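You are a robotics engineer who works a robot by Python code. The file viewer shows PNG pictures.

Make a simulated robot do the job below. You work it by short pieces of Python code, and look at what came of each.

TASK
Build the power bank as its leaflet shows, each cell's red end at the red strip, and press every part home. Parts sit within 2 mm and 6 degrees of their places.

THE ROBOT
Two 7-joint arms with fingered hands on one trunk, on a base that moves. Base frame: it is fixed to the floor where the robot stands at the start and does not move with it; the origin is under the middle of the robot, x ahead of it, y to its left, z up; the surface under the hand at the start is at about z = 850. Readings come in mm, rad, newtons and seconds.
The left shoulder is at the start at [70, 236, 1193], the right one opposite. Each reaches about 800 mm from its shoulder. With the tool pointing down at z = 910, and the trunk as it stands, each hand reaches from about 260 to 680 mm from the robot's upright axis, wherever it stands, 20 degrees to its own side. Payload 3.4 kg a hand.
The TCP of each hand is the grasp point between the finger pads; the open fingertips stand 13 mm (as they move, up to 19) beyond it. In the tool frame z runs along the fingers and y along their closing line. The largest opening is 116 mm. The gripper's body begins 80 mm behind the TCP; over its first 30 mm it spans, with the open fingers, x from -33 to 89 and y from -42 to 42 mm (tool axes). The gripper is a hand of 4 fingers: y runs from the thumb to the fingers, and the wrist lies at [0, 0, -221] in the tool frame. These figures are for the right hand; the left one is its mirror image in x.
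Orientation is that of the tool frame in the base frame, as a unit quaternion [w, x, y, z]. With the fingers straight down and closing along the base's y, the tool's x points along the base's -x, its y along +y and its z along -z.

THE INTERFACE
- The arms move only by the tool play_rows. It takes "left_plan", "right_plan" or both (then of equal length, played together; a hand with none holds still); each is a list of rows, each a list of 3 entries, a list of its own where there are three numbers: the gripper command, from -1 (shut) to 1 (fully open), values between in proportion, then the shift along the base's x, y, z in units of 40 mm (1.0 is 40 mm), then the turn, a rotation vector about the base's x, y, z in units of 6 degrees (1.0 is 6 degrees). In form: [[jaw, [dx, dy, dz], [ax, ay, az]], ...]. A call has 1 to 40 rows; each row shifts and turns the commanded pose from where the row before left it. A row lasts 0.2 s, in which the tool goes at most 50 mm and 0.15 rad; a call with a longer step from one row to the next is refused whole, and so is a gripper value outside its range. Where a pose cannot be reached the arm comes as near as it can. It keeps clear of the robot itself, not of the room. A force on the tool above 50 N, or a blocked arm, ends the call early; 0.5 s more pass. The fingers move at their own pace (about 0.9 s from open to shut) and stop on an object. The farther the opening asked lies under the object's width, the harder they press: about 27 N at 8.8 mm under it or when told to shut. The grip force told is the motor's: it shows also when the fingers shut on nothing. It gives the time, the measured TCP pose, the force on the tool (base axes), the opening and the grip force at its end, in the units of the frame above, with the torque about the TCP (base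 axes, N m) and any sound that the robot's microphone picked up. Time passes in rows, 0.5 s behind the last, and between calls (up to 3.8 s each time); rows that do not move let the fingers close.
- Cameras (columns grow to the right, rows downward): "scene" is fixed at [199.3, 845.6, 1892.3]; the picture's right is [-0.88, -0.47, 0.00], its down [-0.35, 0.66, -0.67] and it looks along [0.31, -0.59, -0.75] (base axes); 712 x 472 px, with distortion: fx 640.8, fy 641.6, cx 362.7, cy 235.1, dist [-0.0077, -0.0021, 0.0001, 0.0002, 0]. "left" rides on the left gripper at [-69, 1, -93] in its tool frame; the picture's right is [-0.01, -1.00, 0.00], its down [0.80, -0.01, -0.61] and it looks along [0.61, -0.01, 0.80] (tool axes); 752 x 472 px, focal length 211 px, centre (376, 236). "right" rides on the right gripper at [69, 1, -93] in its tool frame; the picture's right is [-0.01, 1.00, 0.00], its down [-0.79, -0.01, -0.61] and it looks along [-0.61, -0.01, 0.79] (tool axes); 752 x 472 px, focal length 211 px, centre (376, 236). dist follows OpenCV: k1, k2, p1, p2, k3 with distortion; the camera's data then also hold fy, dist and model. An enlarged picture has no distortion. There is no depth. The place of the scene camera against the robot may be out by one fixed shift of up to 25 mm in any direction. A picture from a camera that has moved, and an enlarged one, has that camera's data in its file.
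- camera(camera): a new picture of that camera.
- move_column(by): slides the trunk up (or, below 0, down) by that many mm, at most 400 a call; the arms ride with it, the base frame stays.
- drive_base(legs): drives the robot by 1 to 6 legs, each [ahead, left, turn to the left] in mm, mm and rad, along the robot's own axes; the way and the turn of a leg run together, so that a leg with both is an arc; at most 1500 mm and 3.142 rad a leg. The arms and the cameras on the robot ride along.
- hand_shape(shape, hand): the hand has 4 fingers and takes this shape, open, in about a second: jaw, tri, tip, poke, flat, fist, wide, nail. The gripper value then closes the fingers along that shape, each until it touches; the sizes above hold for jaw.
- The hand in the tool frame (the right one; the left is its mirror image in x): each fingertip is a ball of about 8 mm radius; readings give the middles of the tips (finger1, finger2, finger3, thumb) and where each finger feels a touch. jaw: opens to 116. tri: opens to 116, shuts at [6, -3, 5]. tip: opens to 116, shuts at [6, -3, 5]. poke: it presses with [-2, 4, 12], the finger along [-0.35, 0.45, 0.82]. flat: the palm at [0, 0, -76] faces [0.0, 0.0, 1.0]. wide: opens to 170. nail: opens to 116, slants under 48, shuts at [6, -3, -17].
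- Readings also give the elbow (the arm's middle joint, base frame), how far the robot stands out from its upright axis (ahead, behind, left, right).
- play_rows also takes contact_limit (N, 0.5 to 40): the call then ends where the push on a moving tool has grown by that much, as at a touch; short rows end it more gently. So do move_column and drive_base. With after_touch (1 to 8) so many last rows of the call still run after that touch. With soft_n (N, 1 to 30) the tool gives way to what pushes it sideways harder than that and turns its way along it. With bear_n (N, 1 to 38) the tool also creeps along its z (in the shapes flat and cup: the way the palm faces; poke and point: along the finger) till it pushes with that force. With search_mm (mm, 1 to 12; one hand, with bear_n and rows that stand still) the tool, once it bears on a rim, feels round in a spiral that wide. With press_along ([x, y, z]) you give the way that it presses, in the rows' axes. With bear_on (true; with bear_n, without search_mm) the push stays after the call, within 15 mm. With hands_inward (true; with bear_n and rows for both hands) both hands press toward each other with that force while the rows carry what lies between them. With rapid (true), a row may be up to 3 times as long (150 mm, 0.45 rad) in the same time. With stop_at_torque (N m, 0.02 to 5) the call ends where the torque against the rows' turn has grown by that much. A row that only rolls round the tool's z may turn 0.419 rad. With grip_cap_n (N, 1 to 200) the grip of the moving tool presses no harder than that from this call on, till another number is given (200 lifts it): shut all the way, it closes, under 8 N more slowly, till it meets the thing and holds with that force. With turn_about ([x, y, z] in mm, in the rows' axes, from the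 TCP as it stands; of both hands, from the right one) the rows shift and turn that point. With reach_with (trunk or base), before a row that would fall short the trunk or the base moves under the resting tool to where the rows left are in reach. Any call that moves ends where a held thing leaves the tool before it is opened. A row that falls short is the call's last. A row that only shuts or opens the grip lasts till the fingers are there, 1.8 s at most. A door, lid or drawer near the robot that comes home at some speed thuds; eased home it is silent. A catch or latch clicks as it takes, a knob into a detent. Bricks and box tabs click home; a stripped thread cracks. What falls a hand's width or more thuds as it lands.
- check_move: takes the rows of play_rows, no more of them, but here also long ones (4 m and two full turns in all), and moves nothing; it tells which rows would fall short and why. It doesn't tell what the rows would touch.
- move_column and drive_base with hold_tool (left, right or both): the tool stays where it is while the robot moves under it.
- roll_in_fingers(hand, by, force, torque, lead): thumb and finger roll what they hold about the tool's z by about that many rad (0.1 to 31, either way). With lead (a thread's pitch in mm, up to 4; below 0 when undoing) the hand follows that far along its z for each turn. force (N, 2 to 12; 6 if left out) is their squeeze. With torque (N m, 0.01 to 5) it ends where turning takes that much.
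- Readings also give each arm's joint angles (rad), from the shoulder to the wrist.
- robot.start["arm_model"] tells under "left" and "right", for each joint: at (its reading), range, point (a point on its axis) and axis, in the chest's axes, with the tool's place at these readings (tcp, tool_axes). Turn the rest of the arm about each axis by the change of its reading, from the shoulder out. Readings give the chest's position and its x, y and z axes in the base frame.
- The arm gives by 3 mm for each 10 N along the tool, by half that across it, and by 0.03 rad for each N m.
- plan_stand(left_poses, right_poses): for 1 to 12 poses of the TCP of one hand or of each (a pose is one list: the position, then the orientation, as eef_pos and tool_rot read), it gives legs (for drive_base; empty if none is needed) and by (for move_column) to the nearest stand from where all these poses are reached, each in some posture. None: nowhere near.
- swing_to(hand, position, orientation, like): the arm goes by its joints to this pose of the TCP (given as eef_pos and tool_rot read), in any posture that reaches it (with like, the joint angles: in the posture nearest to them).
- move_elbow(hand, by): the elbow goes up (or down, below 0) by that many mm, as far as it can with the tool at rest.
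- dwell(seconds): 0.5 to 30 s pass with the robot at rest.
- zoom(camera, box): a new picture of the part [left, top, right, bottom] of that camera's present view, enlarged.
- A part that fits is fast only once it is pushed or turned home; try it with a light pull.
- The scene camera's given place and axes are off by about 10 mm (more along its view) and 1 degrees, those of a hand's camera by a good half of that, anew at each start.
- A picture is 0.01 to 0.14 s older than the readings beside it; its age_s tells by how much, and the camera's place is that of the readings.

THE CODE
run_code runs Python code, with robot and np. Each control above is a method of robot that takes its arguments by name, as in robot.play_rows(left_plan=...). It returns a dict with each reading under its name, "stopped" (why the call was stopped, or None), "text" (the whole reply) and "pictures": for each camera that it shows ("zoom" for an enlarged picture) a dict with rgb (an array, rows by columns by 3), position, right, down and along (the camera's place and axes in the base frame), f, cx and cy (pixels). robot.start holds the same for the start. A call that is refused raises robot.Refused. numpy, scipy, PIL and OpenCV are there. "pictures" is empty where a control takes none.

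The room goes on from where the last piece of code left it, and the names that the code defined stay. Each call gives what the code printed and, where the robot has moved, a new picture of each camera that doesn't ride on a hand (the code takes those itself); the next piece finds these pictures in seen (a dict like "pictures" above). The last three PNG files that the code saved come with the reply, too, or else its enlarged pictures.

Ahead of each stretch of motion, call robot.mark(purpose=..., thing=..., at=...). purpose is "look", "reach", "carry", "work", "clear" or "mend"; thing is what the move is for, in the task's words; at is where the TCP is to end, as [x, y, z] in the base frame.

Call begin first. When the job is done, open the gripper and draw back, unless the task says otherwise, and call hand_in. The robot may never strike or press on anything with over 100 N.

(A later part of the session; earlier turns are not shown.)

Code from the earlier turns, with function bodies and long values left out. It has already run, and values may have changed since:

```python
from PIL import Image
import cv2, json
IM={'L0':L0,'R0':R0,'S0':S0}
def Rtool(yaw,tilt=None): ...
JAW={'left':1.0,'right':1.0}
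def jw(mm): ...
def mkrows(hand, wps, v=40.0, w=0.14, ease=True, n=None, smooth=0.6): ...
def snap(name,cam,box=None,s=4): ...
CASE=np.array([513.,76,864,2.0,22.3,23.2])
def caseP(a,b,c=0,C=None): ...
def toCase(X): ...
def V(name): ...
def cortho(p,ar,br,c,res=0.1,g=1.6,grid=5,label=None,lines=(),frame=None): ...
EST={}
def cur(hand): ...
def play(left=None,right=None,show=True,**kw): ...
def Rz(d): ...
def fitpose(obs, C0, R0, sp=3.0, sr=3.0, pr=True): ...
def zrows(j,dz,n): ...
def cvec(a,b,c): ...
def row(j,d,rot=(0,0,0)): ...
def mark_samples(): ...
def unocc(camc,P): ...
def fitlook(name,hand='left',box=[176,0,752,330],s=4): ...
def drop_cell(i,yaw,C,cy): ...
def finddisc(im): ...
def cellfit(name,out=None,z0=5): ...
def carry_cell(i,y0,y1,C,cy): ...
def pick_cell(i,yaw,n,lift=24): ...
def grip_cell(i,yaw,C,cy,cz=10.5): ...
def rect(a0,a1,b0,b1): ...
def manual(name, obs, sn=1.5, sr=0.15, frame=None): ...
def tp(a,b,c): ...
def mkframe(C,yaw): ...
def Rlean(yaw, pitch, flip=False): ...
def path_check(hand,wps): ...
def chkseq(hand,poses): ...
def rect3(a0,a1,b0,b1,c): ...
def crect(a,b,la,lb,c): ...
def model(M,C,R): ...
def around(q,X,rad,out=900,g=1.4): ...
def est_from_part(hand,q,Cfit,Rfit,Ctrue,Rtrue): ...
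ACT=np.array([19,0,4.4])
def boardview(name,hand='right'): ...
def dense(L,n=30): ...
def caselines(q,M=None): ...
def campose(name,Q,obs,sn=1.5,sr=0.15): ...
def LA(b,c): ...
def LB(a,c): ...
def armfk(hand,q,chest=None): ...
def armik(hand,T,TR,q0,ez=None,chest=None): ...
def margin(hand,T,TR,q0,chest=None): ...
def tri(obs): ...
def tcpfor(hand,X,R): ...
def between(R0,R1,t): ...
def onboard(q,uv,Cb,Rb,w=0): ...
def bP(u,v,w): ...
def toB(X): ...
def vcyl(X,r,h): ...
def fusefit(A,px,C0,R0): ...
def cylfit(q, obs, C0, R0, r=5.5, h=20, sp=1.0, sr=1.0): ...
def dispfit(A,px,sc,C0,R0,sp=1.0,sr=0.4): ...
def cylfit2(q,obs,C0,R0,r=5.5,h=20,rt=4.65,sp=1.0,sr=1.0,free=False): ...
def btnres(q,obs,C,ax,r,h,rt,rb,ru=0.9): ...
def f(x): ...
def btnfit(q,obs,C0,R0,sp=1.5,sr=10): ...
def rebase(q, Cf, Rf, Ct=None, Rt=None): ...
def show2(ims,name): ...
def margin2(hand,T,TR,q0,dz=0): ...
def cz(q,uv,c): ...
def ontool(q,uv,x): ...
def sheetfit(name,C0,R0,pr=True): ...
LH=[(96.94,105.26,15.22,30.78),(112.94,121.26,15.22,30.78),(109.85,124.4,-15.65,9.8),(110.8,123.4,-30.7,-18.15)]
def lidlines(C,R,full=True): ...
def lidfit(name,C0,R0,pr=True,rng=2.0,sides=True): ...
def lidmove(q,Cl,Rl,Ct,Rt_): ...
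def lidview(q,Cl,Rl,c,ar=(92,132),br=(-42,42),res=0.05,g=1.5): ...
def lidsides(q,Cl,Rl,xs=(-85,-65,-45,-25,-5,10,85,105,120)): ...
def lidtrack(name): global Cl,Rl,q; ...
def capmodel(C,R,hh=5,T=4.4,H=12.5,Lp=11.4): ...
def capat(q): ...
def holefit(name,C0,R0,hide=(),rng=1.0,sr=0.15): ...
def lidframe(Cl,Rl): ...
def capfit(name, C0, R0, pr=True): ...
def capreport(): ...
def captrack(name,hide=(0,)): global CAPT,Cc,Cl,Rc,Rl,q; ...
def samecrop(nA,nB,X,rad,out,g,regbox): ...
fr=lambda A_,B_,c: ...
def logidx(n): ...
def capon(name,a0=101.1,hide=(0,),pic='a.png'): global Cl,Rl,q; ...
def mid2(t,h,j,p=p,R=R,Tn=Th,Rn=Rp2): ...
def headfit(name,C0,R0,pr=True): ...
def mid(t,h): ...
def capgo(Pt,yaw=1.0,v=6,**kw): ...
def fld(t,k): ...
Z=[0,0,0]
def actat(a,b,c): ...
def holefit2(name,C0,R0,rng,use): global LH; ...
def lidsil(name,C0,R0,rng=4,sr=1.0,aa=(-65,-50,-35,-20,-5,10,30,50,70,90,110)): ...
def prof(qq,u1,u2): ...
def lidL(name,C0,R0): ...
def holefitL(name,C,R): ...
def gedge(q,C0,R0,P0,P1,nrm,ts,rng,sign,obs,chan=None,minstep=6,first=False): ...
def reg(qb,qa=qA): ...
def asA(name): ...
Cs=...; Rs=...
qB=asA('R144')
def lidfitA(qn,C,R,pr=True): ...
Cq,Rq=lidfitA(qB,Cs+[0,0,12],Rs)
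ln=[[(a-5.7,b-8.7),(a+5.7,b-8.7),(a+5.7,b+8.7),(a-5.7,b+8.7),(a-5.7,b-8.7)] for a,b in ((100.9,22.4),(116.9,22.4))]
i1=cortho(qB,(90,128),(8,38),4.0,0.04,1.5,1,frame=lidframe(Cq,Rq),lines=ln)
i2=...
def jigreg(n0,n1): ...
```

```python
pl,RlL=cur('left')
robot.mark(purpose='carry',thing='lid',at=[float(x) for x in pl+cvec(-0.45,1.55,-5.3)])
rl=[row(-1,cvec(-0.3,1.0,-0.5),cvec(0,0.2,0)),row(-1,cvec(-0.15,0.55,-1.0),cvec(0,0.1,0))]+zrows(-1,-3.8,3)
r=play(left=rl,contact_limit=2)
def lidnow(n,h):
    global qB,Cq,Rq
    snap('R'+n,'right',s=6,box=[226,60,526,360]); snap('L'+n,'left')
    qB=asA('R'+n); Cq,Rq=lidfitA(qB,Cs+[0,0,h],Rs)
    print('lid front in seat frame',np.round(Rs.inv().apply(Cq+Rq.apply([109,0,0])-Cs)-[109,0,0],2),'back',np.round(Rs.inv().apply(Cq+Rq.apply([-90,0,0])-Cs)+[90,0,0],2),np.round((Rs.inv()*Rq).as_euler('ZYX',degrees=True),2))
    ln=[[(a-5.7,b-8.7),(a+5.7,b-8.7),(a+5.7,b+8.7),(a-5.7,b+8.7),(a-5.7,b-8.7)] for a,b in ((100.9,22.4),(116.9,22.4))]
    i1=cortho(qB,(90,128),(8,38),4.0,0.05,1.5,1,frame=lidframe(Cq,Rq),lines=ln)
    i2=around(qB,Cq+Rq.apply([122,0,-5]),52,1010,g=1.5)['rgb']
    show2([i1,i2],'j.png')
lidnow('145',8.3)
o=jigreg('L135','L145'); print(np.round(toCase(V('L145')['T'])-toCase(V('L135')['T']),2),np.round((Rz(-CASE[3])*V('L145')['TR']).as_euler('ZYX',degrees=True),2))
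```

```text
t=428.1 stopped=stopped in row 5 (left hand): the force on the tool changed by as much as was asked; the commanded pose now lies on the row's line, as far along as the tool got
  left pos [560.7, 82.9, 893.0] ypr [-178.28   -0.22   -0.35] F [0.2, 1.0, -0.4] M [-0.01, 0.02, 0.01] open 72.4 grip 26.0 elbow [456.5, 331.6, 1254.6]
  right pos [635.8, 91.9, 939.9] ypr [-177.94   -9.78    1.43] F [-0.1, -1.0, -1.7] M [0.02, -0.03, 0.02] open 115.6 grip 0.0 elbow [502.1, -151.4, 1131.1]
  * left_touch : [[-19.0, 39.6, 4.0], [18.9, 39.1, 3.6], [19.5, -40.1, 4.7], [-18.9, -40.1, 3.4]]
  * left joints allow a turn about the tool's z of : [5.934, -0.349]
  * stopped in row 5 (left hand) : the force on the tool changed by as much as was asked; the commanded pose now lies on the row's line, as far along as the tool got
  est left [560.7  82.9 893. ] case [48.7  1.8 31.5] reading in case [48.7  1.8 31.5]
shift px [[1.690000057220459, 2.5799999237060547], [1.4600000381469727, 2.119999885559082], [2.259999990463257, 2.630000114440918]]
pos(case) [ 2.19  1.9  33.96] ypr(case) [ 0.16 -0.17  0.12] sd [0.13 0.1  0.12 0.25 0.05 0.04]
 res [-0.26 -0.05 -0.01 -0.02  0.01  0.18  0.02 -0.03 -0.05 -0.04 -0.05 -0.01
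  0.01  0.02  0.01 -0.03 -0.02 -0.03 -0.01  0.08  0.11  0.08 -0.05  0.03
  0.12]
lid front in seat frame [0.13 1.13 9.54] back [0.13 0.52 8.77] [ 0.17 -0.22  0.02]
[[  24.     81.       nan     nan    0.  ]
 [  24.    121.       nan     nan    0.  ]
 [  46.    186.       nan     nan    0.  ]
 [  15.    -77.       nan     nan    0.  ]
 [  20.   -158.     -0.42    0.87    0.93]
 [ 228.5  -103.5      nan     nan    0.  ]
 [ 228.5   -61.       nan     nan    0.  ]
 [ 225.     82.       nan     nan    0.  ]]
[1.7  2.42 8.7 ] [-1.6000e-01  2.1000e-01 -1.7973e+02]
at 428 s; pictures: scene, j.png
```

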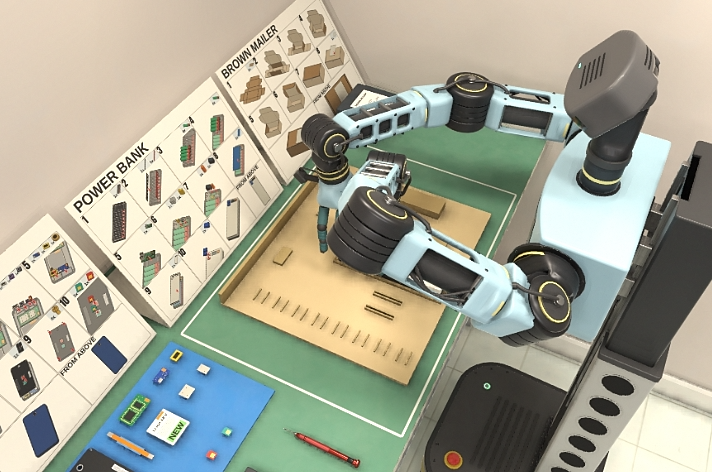

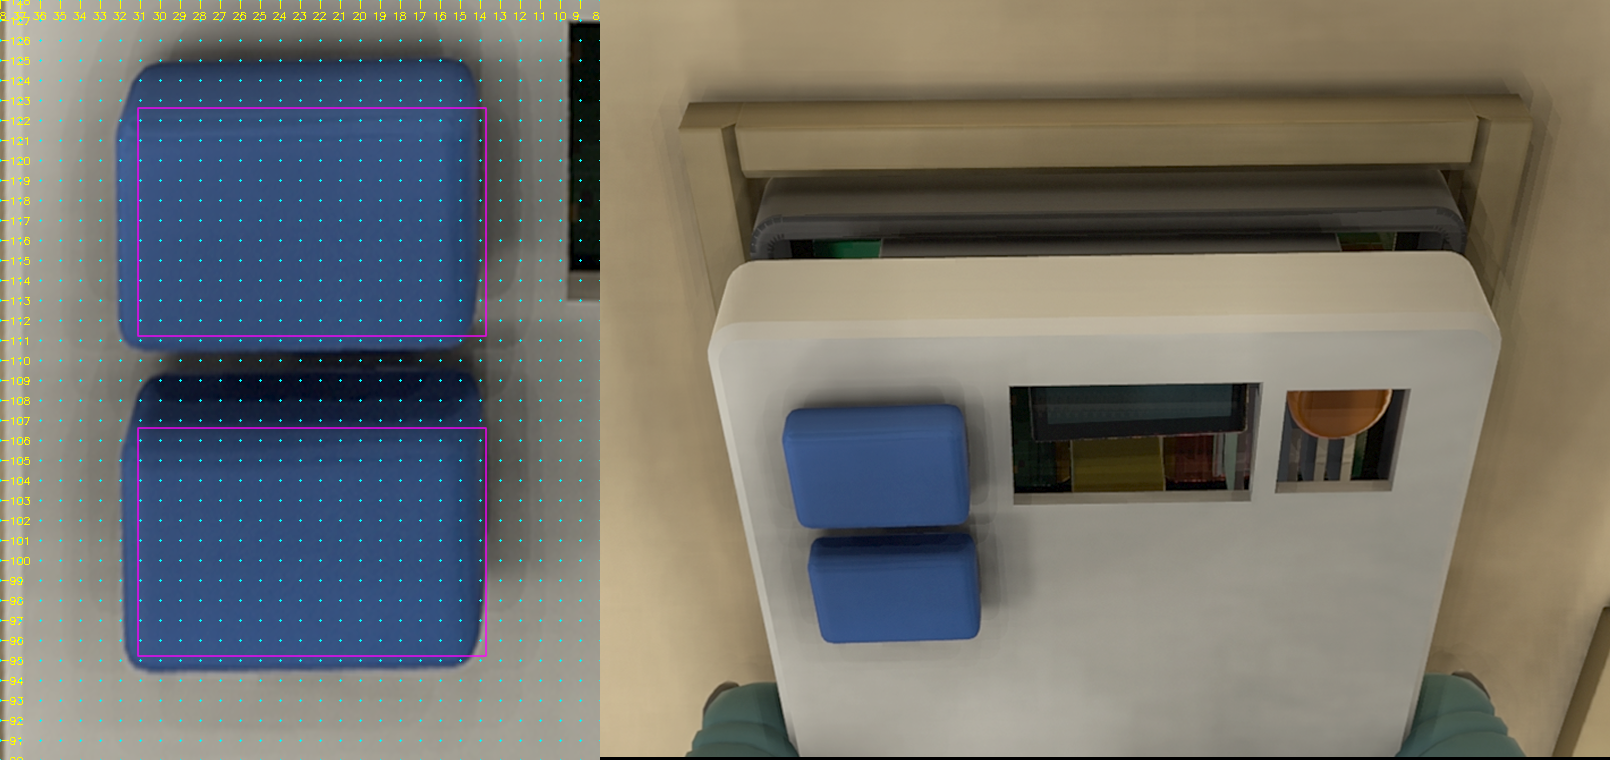

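```python
pl,RlL=cur('left')
robot.mark(purpose='carry',thing='lid',at=[float(x) for x in pl+cvec(-0.3,-0.95,0.3)])
r=play(left=[row(-1,cvec(-0.15,-0.5,0.3),[0,0,-0.05]),row(-1,cvec(-0.15,-0.45,0),[0,0,-0.05])])
lidnow('146',9.3)
```

```text
t=428.7 stopped=None
  left pos [560.4, 80.6, 892.6] ypr [-178.28   -0.22   -0.35] F [-0.1, 1.0, -0.9] M [0.01, -0.03, -0.01] open 72.4 grip 26.5 elbow [458.7, 332.4, 1254.6]
  right pos [635.8, 91.9, 940.0] ypr [-177.94   -9.78    1.43] F [-0.5, 0.0, -0.4] M [0.04, 0.02, 0.03] open 115.6 grip 0.1 elbow [501.3, -153.3, 1129.4]
  * left_touch : [[-19.1, 38.4, 3.5], [19.0, 39.1, 3.9], [18.0, -40.4, 4.1], [-18.4, -39.6, 3.2]]
  * left joints allow a turn about the tool's z of : [5.934, -0.349]
  est left [560.4  81.9 893.3] case [48.4  0.8 31.8] reading in case [48.3 -0.5 31.1]
shift px [[1.75, 2.819999933242798], [1.7200000286102295, 2.109999895095825], [2.2899999618530273, 2.5199999809265137]]
pos(case) [ 1.93  0.9  34.  ] ypr(case) [ 0.17 -0.38  0.17] sd [0.13 0.1  0.12 0.25 0.05 0.04]
 res [-0.28 -0.07 -0.   -0.01  0.01  0.18  0.04 -0.04 -0.05 -0.05 -0.05 -0.03
 -0.    0.02  0.03 -0.03 -0.02 -0.02 -0.01  0.1   0.09  0.09 -0.06  0.04
  0.13]
lid front in seat frame [-0.14  0.14  9.97] back [-0.13 -0.49  8.48] [ 0.18 -0.43  0.08]
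at 429 s; pictures: scene, j.png
```

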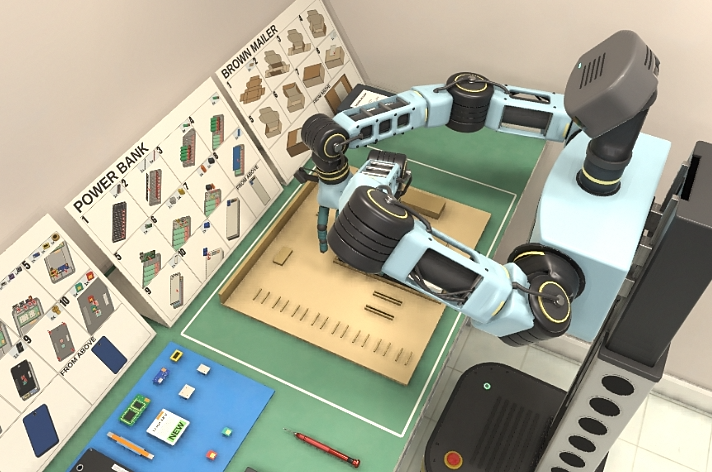

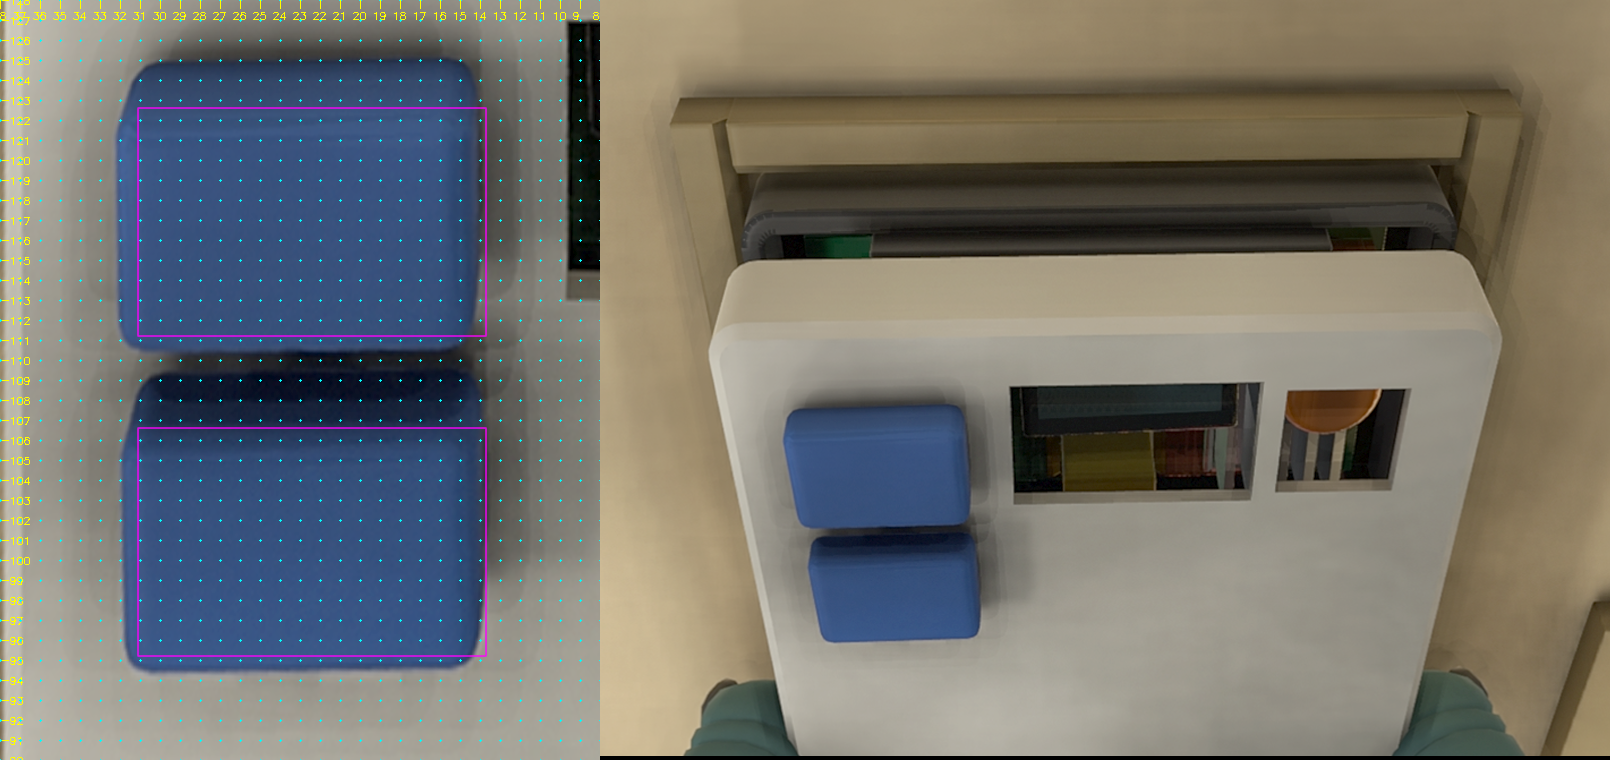

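```python
pl,RlL=cur('left')
robot.mark(purpose='carry',thing='lid',at=[float(x) for x in pl+cvec(0,0,-6)])
r=play(left=[row(-1,cvec(0,0,-0.6),cvec(0,0.4,0))]+zrows(-1,-5.4,6),contact_limit=2.5)
lidnow('147',4)
```

```text
t=430.4 stopped=None
  left pos [559.4, 80.3, 885.5] ypr [-178.28   -0.8    -0.47] F [1.3, 0.1, 0.0] M [0.0, -0.1, 0.04] open 72.5 grip 26.1 elbow [461.5, 328.0, 1251.7]
  right pos [635.9, 91.9, 939.9] ypr [-177.94   -9.78    1.43] F [-0.2, -0.2, 0.3] M [-0.03, -0.02, 0.0] open 115.6 grip 0.0 elbow [501.3, -153.3, 1129.4]
  * left_touch : [[-18.8, 38.6, 4.3], [19.0, 38.4, 3.0], [19.4, -40.9, 5.2], [-19.0, -40.2, 4.4]]
  * left joints allow a turn about the tool's z of : [5.934, -0.349]
  est left [560.4  81.9 887.3] case [48.4  0.8 25.8] reading in case [47.3 -0.8 24. ]
shift px [[1.7400000095367432, 4.630000114440918], [1.7999999523162842, 3.4000000953674316], [2.2100000381469727, 3.9700000286102295]]
pos(case) [ 1.28  0.43 28.14] ypr(case) [ 0.29 -0.15  0.42] sd [0.13 0.08 0.12 0.26 0.05 0.04]
 res [ 0.2  -0.41 -0.07 -0.04 -0.01  0.04  0.08 -0.05 -0.02 -0.04 -0.02 -0.01
 -0.01  0.01  0.05  0.07 -0.07 -0.   -0.03 -0.02  0.08  0.05  0.1   0.01
 -0.06  0.07]
lid front in seat frame [-0.78 -0.09  3.68] back [-0.77 -1.16  2.98] [ 0.31 -0.2   0.32]
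at 430 s; pictures: scene, j.png
```

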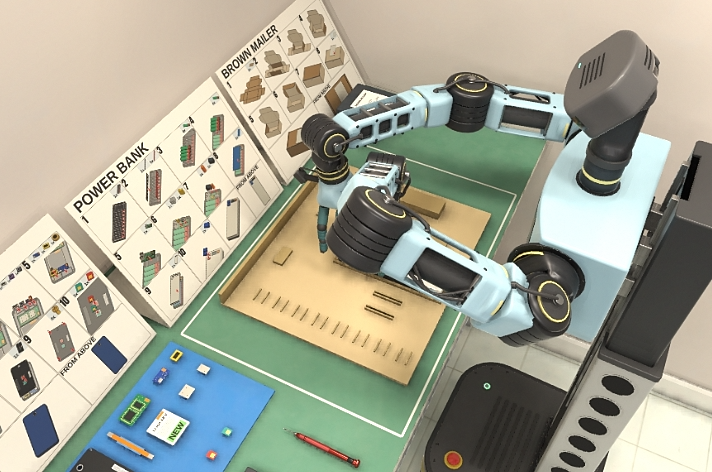

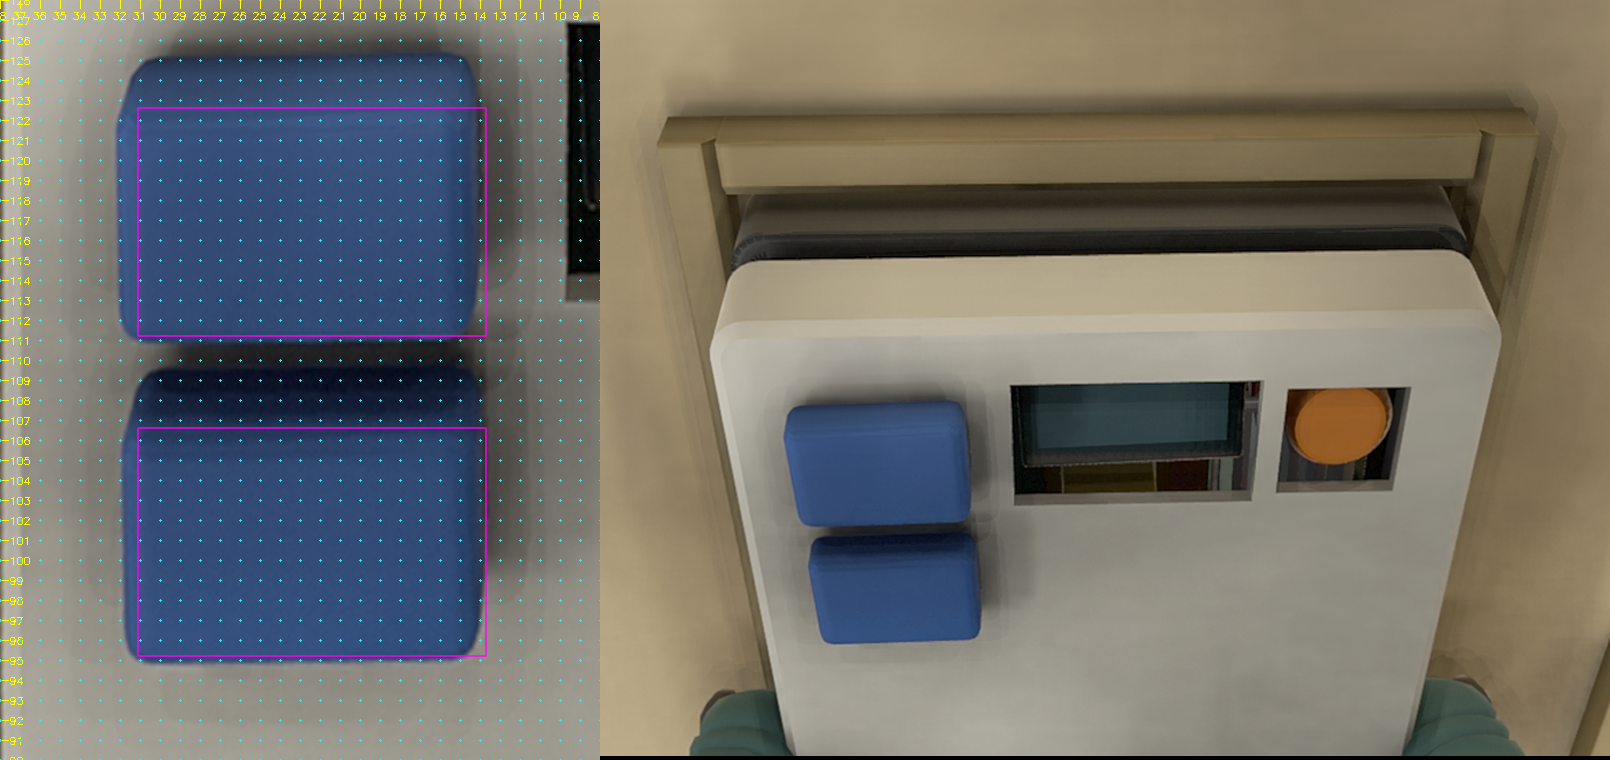

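```python
pl,RlL=cur('left')
robot.mark(purpose='work',thing='lid',at=[float(x) for x in pl+cvec(0.5,0.25,-3.5)])
r=play(left=[row(-1,cvec(0.5,0.25,-0.5),[0,0,-0.1])]+zrows(-1,-9,9),contact_limit=10)
lidnow('148',0.5)
```

```text
t=432.7 stopped=stopped in row 9 (left hand): the force on the tool changed by as much as was asked; the commanded pose now lies on the row's line, as far along as the tool got
  left pos [558.9, 80.7, 883.5] ypr [-178.28   -0.68   -0.35] F [1.3, 0.6, 2.5] M [-0.02, -0.04, 0.01] open 72.5 grip 26.5 elbow [462.1, 331.5, 1251.4]
  right pos [635.6, 92.0, 940.1] ypr [-177.94   -9.78    1.43] F [0.9, 0.4, -0.7] M [-0.03, -0.01, 0.01] open 115.6 grip 0.0 elbow [501.6, -150.8, 1130.7]
  * left_touch : [[-18.9, 38.9, 3.9], [18.9, 37.8, 4.5], [18.4, -39.6, 4.8], [-20.0, -40.0, 4.6]]
  * left joints allow a turn about the tool's z of : [5.934, -0.349]
  * stopped in row 9 (left hand) : the force on the tool changed by as much as was asked; the commanded pose now lies on the row's line, as far along as the tool got
  est left [558.9  80.7 883.5] case [46.8 -0.3 22. ] reading in case [46.8 -0.3 22. ]
shift px [[2.140000104904175, 0.019999999552965164], [1.7300000190734863, 0.03999999910593033], [2.609999895095825, 0.6399999856948853]]
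pos(case) [ 1.81  0.57 25.87] ypr(case) [0.12 0.08 0.2 ] sd [0.13 0.08 0.13 0.26 0.05 0.03]
 res [ 0.29 -0.44 -0.08 -0.03 -0.02  0.03  0.08 -0.07 -0.04 -0.01 -0.02 -0.01
 -0.03 -0.    0.02  0.02  0.03 -0.04 -0.01 -0.01 -0.01  0.09  0.07  0.07
 -0.09 -0.01  0.09]
lid front in seat frame [-0.24 -0.29  0.98] back [-0.24 -0.75  1.07] [0.13 0.03 0.11]
at 433 s; pictures: scene, j.png
```

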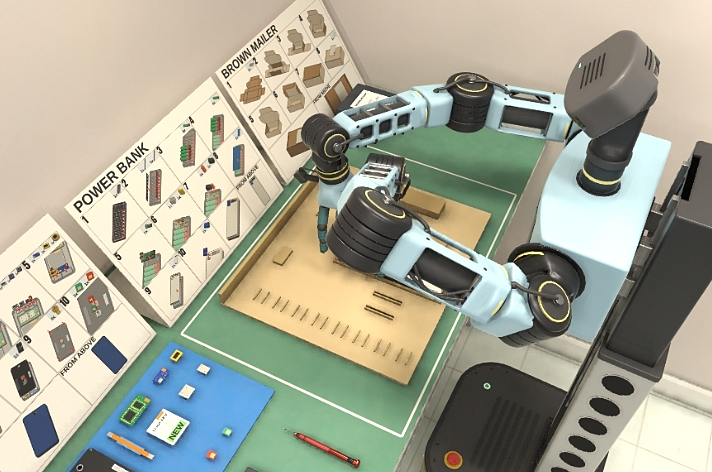

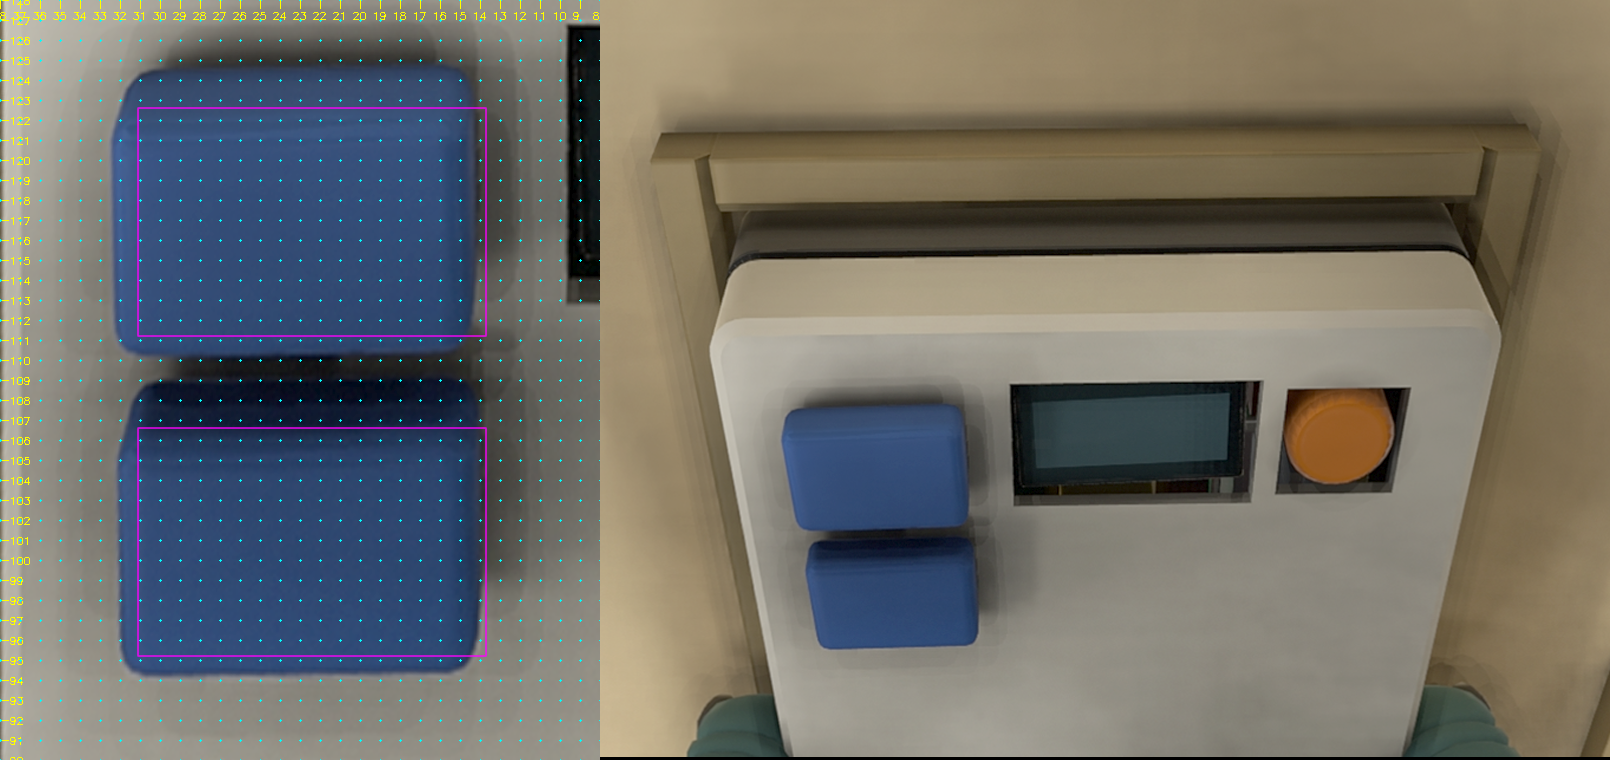

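```python
pl,RlL=cur('left')
robot.mark(purpose='work',thing='lid',at=[float(x) for x in pl+cvec(0,0,-1.5)])
r=play(left=[row(-1,Z,Z)]+zrows(-1,-8,5)+[row(-1,Z,Z)]*2)
```

```text
t=434.3 stopped=None
  left pos [560.5, 79.6, 882.3] ypr [-178.17   -0.45   -0.24] F [0.1, 1.9, 17.2] M [0.05, -0.02, 0.0] open 72.2 grip 26.6 elbow [461.4, 327.5, 1245.6]
  right pos [635.5, 91.9, 939.7] ypr [-177.94   -9.67    1.44] F [-0.9, -0.1, 0.2] M [0.02, -0.02, 0.04] open 115.6 grip 0.0 elbow [501.6, -150.8, 1130.7]
  * left_mean force : [0.89, 2.01, 18.22]
  * left_touch : [[-18.6, 39.3, 4.3], [18.9, 38.7, 4.1], [19.1, -40.7, 4.2], [-18.7, -40.0, 4.4]]
  * right_mean force : [0.32, -0.01, 0.13]
  * left joints allow a turn about the tool's z of : [5.934, -0.349]
  * heard : snap
  est left [560.5  79.6 882.3] case [48.4 -1.5 20.8] reading in case [48.4 -1.5 20.8]
at 434 s; pictures: scene
```

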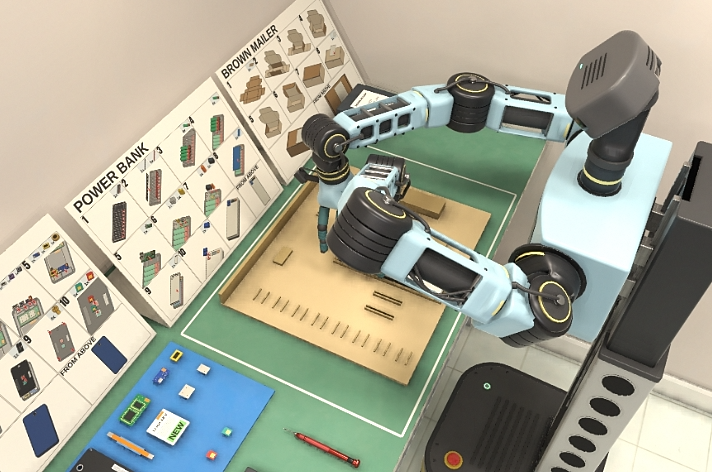

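```python
pl,RlL=cur('left'); pcmd=pl.copy(); pcmd[2]=875.5; EST['left']=(pcmd,RlL)
rl=[row(-1,[0,0,5],Z),row(-1,[0,0,3.3],Z),row(jw(70),Z,Z),row(jw(80),Z,Z),row(jw(92),[0,0,1],Z)]
p1=pcmd+[0,0,9.3]; EST['left']=(p1,RlL); J0=JAW['left']; JAW['left']=jw(92)
RLp=Rtool(140)
wl=[(p1+[0,0,30],RlL,jw(100)),(caseP(30,70,95),between(RlL,RLp,0.4),1),(caseP(20,165,125),RLp,1)]
rl2=mkrows('left',wl,26,0.12); EST['left']=(pcmd,RlL); JAW['left']=J0
rl=rl+rl2
p0,R0=cur('right'); R11=Rlean(180+CASE[3],11)
wr=[(tcpfor('right',caseP(125,20,62),R11),R11,jw(40)),(tcpfor('right',caseP(102,24.5,47),R11),R11,jw(7)),(tcpfor('right',caseP(102,24.5,44),R11),R11,jw(7))]
rr=[row(1,Z,Z)]*9+mkrows('right',wr,9,0.05)
n=max(len(rl),len(rr)); rl=rl+[row(1,Z,Z)]*(n-len(rl)); rr=rr+[row(jw(7),Z,Z)]*(n-len(rr))
PL=pcmd+np.cumsum([np.array(w[1])*40 for w in rl],0); PR=p0+np.cumsum([np.array(w[1])*40 for w in rr],0)
for i in range(n): print(i,np.round(toCase(PL[i])),round((rl[i][0]+1)*58),np.round(toCase(PR[i])),round((rr[i][0]+1)*58))
print(robot.check_move(left_plan=rl,right_plan=rr)['text'])
```

```text
0 [48. -1. 19.] 0 [124.   8.  80.] 116
1 [48. -1. 22.] 0 [124.   8.  80.] 116
2 [48. -1. 22.] 70 [124.   8.  80.] 116
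3 [48. -1. 22.] 80 [124.   8.  80.] 116
4 [48. -1. 23.] 92 [124.   8.  80.] 116
5 [48. -1. 32.] 94 [124.   8.  80.] 116
6 [47.  3. 52.] 100 [124.   8.  80.] 116
7 [43. 21. 66.] 105 [124.   8.  80.] 116
8 [37. 42. 79.] 110 [124.   8.  80.] 116
9 [32. 64. 91.] 115 [122.   9.  79.] 107
10 [ 28.  87. 100.] 116 [117.  13.  76.] 83
11 [ 26. 111. 108.] 116 [110.  18.  72.] 55
12 [ 23. 135. 116.] 116 [104.  21.  68.] 35
13 [ 21. 157. 123.] 116 [97. 22. 63.] 25
14 [ 20. 165. 125.] 116 [90. 23. 59.] 15
15 [ 20. 165. 125.] 116 [85. 24. 54.] 7
16 [ 20. 165. 125.] 116 [84. 24. 52.] 7
every row is in reach
left fingertips at the last pose, as now bent (base frame): [[484.0, 226.0, 981.0], [513.0, 201.0, 981.0], [570.0, 269.0, 981.0], [540.0, 292.0, 982.0]]
right fingertips at the last pose, as now bent (base frame): [[616.0, 41.0, 905.0], [579.0, 40.0, 912.0], [573.0, 172.0, 909.0], [610.0, 173.0, 902.0]]
at 434 s; pictures: scene
```

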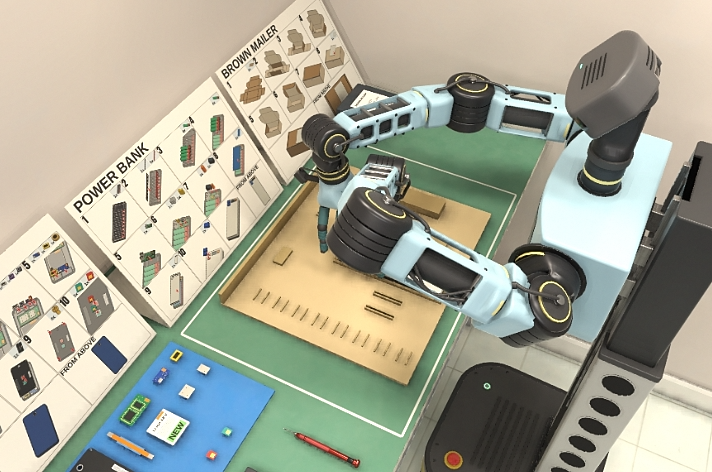

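```python
robot.mark(purpose='clear',thing='lid',at=[float(x) for x in caseP(20,165,125)])
r=play(left=rl,right=rr,grip_cap_n=8)
snap('R150','right'); snap('L150','left')
q=V('R150')
Cl,Rl=holefit2('R150',caseP(1,1.2,24.4),Rz(CASE[3]),2.8,(2,3)); Cl,Rl=holefit2('R150',Cl,Rz(CASE[3]),0.7,(2,3))
A=Rl.inv().apply(q['T']+q['TR'].apply(ACT)-Cl); print('ACT',A,toCase(Cl))
ln=[[(a-5.7,b-8.7),(a+5.7,b-8.7),(a+5.7,b+8.7),(a-5.7,b+8.7),(a-5.7,b-8.7)] for a,b in ((100.9,22.4),(116.9,22.4))]
show2([cortho(q,(90,128),(8,38),4.0,0.05,1.5,1,frame=lidframe(Cl,Rl),lines=ln),around(V('L150'),caseP(20,35,15),125,1200)['rgb']],'j.png')
```

```text
t=438.9 stopped=None
  left pos [526.1, 246.3, 985.1] ypr [ 1.3965e+02 -2.5000e-01 -3.0000e-02] F [-0.4, -0.3, 0.5] M [0.02, 0.01, 0.0] open 116.0 grip 0.1 elbow [338.5, 485.4, 1210.2]
  right pos [596.8, 106.7, 912.3] ypr [-177.83  -10.47    1.41] F [-0.4, 0.3, -0.4] M [-0.04, 0.02, 0.05] open 5.9 grip 0.0 elbow [502.2, -164.9, 1110.7]
  * left joints allow a turn about the tool's z of : [4.887, -1.222]
  * right joints allow a turn about the tool's z of : [3.316, -2.618]
  est left [526.6 245.1 986.5] case [ 20. 165. 125.] reading in case [ 19.6 166.3 123.6]
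  est right [595.4 106.8 913.4] case [84.2 24.5 51.9] reading in case [85.5 24.4 50.8]
pos(case) [109.03   0.87  23.44] ypr(case) [ 0.05 -0.01 -0.03] sd [0.15 0.11 0.33 0.14 0.15 0.12]
 res [ 0.22  0.08  0.08  0.08  0.09 -0.02 -0.01 -0.01 -0.01 -0.03 -0.02 -0.02
 -0.02  0.2   0.27  0.21  0.21 -2.14 -2.14 -2.13 -2.13  0.04  0.05  0.05
  0.05 -0.05  0.02  0.02 -0.04]
pos(case) [109.17   0.81  23.79] ypr(case) [ 0.04 -0.02  0.02] sd [0.13 0.11 0.28 0.14 0.15 0.12]
 res [ 0.05  0.03  0.05  0.07 -0.06 -0.   -0.07 -0.02 -0.04  0.02 -0.02  0.02
 -0.01 -0.04 -0.02 -0.04 -0.05  0.   -0.03 -0.04  0.01  0.06  0.01 -0.01
  0.05  0.07  0.09  0.01 -0.05 -0.03 -0.01  0.01]
ACT [102.36065912  24.90554212  19.06709289] [ 0.17198685  0.74469428 23.75903998]
at 439 s; pictures: scene, j.png
```

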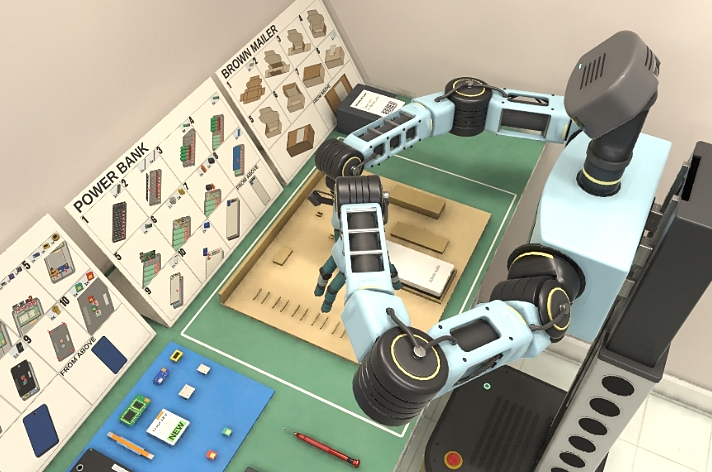

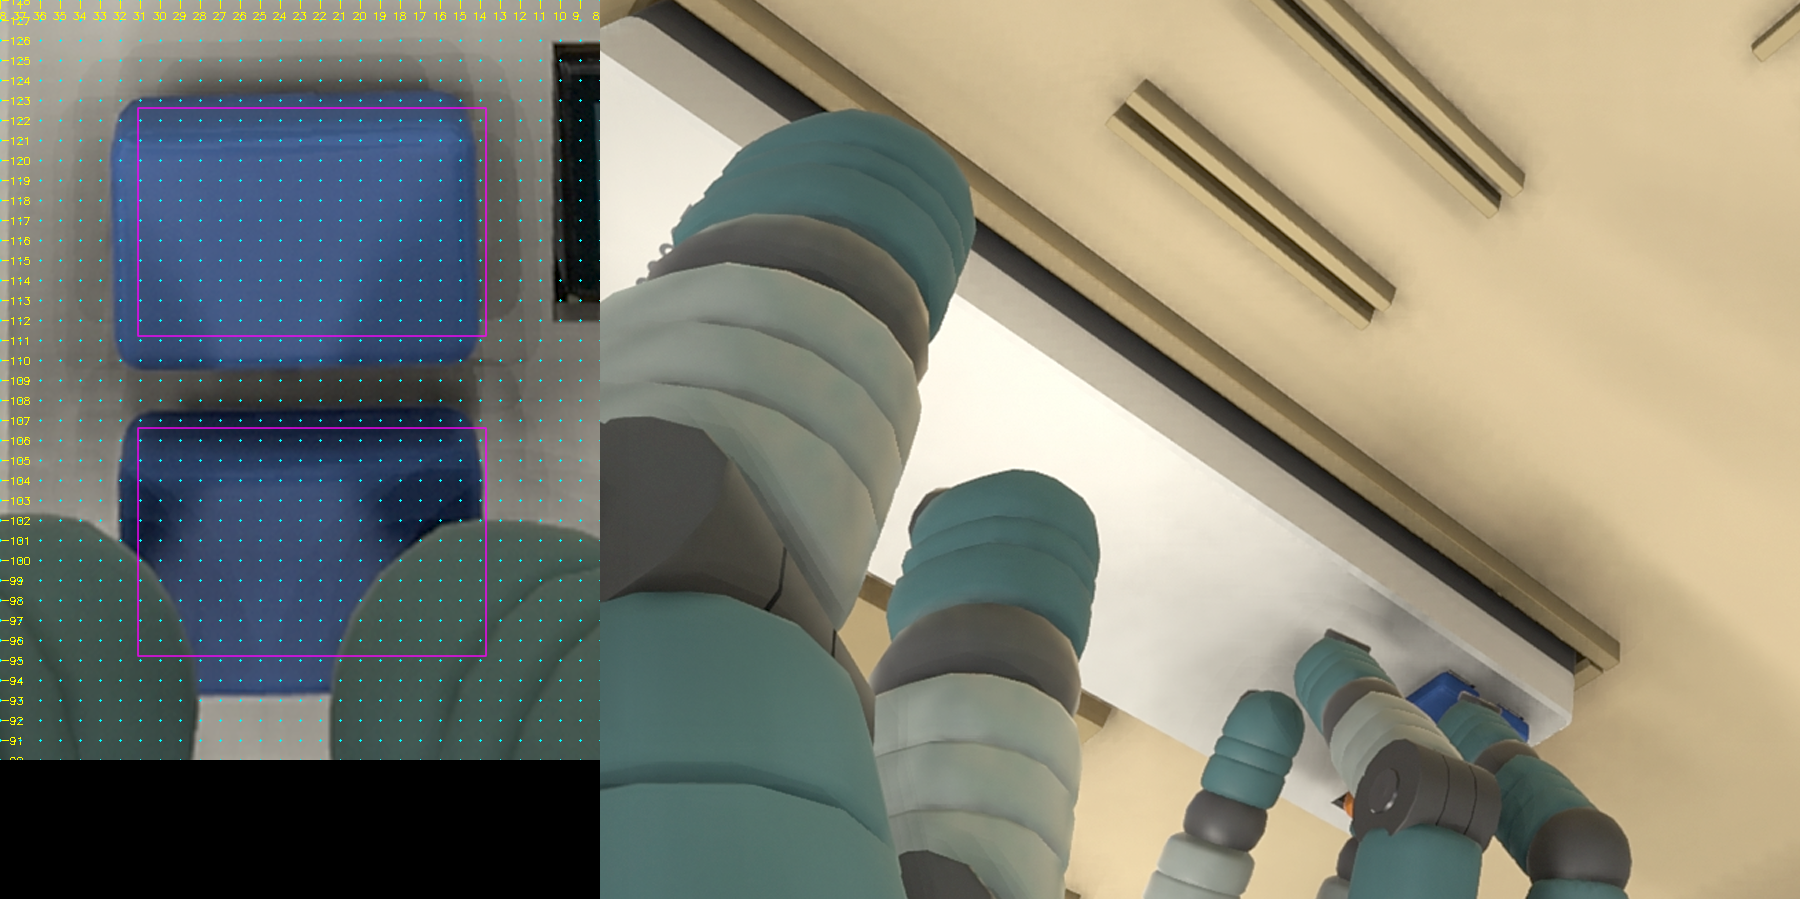

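```python
p0,R0=cur('right')
robot.mark(purpose='work',thing='near cap',at=[float(x) for x in p0+cvec(-1.8,-1.9,-6)])
r=play(right=[row(jw(7),cvec(-1.1,-1.1,-1.5),Z),row(jw(7),cvec(-0.7,-0.8,-2),Z)]+zrows(jw(7),-9,8),contact_limit=8)
snap('R151','right')
q=V('R151')
Cl,Rl=holefit2('R151',Cl,Rz(CASE[3]),2.5,(2,3)); Cl,Rl=holefit2('R151',Cl,Rz(CASE[3]),0.7,(2,3))
A=Rl.inv().apply(q['T']+q['TR'].apply(ACT)-Cl); print('ACT',A,toCase(Cl))
Image.fromarray(cortho(q,(88,128),(8,38),4.0,0.05,1.5,1,frame=lidframe(Cl,Rl),lines=ln)).save('j.png')
```

```text
t=441.3 stopped=stopped in row 10 (right hand): the force on the tool changed by as much as was asked; the commanded pose now lies on the row's line, as far along as the tool got
  left pos [526.1, 246.3, 985.1] ypr [ 1.3965e+02 -2.5000e-01 -3.0000e-02] F [-0.5, -0.3, 0.3] M [-0.02, 0.03, -0.03] open 116.0 grip 0.2 elbow [338.5, 485.4, 1210.2]
  right pos [593.8, 104.7, 904.8] ypr [-177.71  -10.24    1.41] F [-1.5, 0.8, 1.7] M [-0.02, -0.06, 0.0] open 5.5 grip 0.1 elbow [501.8, -167.0, 1110.2]
  * right_touch : [[19.7, 9.5, 11.9], None, None, [20.0, -9.3, 10.8]]
  * right joints allow a turn about the tool's z of : [3.316, -2.618]
  * heard : snap
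  * stopped in row 10 (right hand) : the force on the tool changed by as much as was asked; the commanded pose now lies on the row's line, as far along as the tool got
  est right [593.8 104.7 904.8] case [82.5 22.5 43.3] reading in case [82.5 22.5 43.3]
pos(case) [110.64   1.3   22.71] ypr(case) [ 0.06 -0.02  0.01] sd [0.13 0.1  0.28 0.14 0.15 0.12]
 res [ 0.01  2.3  -0.07 -0.01 -0.   -0.    0.03 -0.02  0.04 -0.01 -0.06 -0.05
 -0.04 -0.04  0.71 -0.07 -0.02 -0.07 -0.56 -0.02 -0.02 -0.02  0.08  0.09
  0.03  0.09 -0.02 -0.02 -0.02 -0.07]
pos(case) [110.51   1.23  22.44] ypr(case) [ 0.06 -0.    0.03] sd [0.12 0.1  0.26 0.14 0.15 0.12]
 res [ 0.06  0.03  0.02  0.    0.   -0.01 -0.08 -0.    0.01 -0.04 -0.    0.02
 -0.04 -0.03 -0.01 -0.05  0.01  0.   -0.04 -0.06  0.03  0.04 -0.03  0.03
  0.07 -0.02  0.02  0.04  0.01  0.04 -0.02 -0.01]
ACT [100.7851577   22.73171415  13.18571141] [ 1.51258891  1.11280452 22.43760002]
at 441 s; pictures: scene, j.png
```

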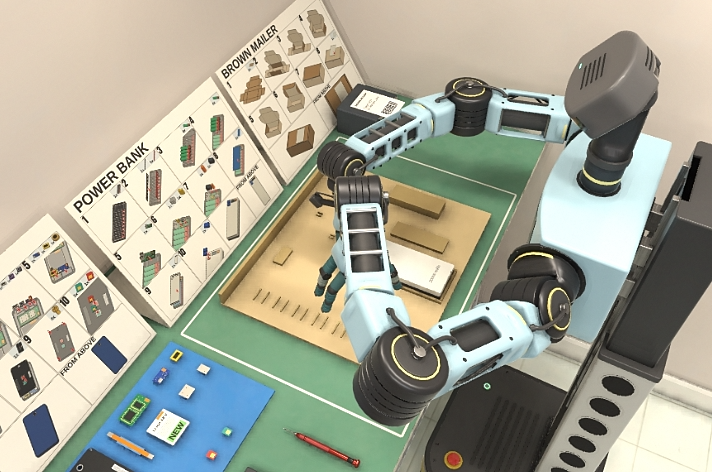

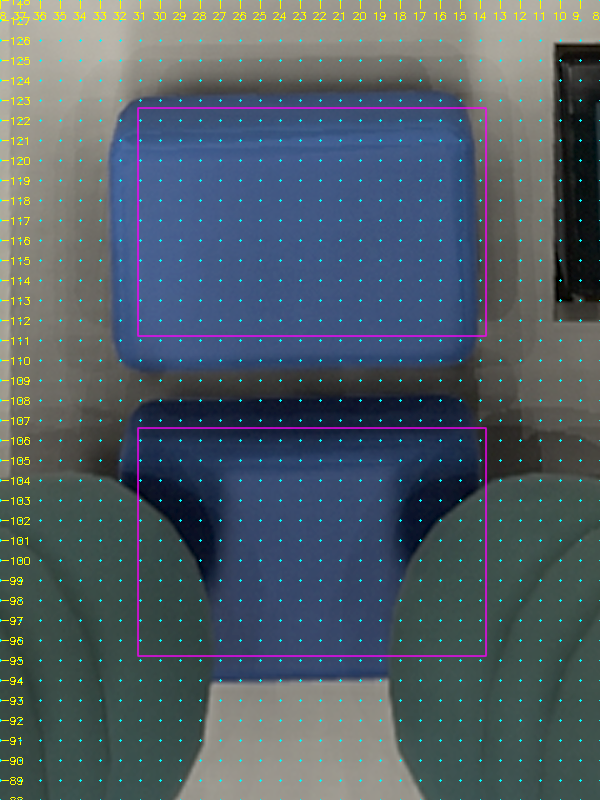

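```python
p0,R0=cur('right')
robot.mark(purpose='work',thing='far cap',at=[float(x) for x in p0+cvec(16,0.3,0)])
j7=jw(7)
r=play(right=[row(j7,cvec(0,0,4),Z),row(j7,cvec(4,0.1,1.5),Z),row(j7,cvec(8,0.1,0),Z),row(j7,cvec(3.8,0.1,-1),Z),row(j7,cvec(0,0,-2),Z)]+zrows(j7,-9,8),contact_limit=8)
snap('R152','right')
q=V('R152')
Cl,Rl=holefit2('R152',Cl,Rz(CASE[3]),2.8,(2,3)); Cl,Rl=holefit2('R152',Cl,Rz(CASE[3]),0.7,(2,3))
A=Rl.inv().apply(q['T']+q['TR'].apply(ACT)-Cl); print('ACT',A,toCase(Cl))
Image.fromarray(cortho(q,(88,128),(8,38),4.0,0.05,1.5,1,frame=lidframe(Cl,Rl),lines=ln)).save('j.png')
```

```text
t=444.4 stopped=stopped in row 13 (right hand): the force on the tool changed by as much as was asked; the commanded pose now lies on the row's line, as far along as the tool got
  left pos [526.4, 246.4, 985.0] ypr [139.65  -0.29  -0.14] F [0.3, -0.2, 0.3] M [0.03, 0.02, -0.02] open 116.0 grip 0.1 elbow [338.5, 485.4, 1210.2]
  right pos [611.3, 105.8, 904.7] ypr [-178.07  -10.59    1.55] F [-1.4, 1.0, 0.5] M [0.0, -0.02, 0.0] open 8.6 grip 0.1 elbow [500.6, -158.4, 1110.5]
  * right_touch : [None, None, None, [19.5, -9.7, 10.6]]
  * right joints allow a turn about the tool's z of : [3.491, -2.443]
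  * heard : snap
  * stopped in row 13 (right hand) : the force on the tool changed by as much as was asked; the commanded pose now lies on the row's line, as far along as the tool got
  est right [611.3 105.8 904.7] case [100.   23.   43.2] reading in case [100.   23.   43.2]
pos(case) [110.77   1.03  24.57] ypr(case) [ 0.03 -0.07  0.03] sd [0.33 0.28 0.59 0.15 0.15 0.13]
 res [ 0.22  0.22  0.22  0.22 -1.48  0.49 -0.06 -0.06 -0.05 -0.05  0.05  0.11
  0.05  0.05 -2.14 -2.14 -2.72  0.1   0.11  0.16  0.11 -0.05 -0.05 -0.05
 -0.05]
pos(case) [110.51   0.66  24.1 ] ypr(case) [ 0.04 -0.04  0.03] sd [0.24 0.18 0.41 0.15 0.15 0.13]
 res [ 0.02  0.02  0.02  0.06 -0.8   0.14  0.07 -0.03 -0.07 -0.02 -0.06 -0.06
  0.01 -0.02 -0.04 -0.    0.03  0.06  0.06  0.03  0.03  0.06  0.11  0.02
 -0.05 -0.03 -0.01]
ACT [116.77454756  22.48233837  12.37061265] [ 1.51087812  0.58764466 24.02586932]
at 444 s; pictures: scene, j.png
```

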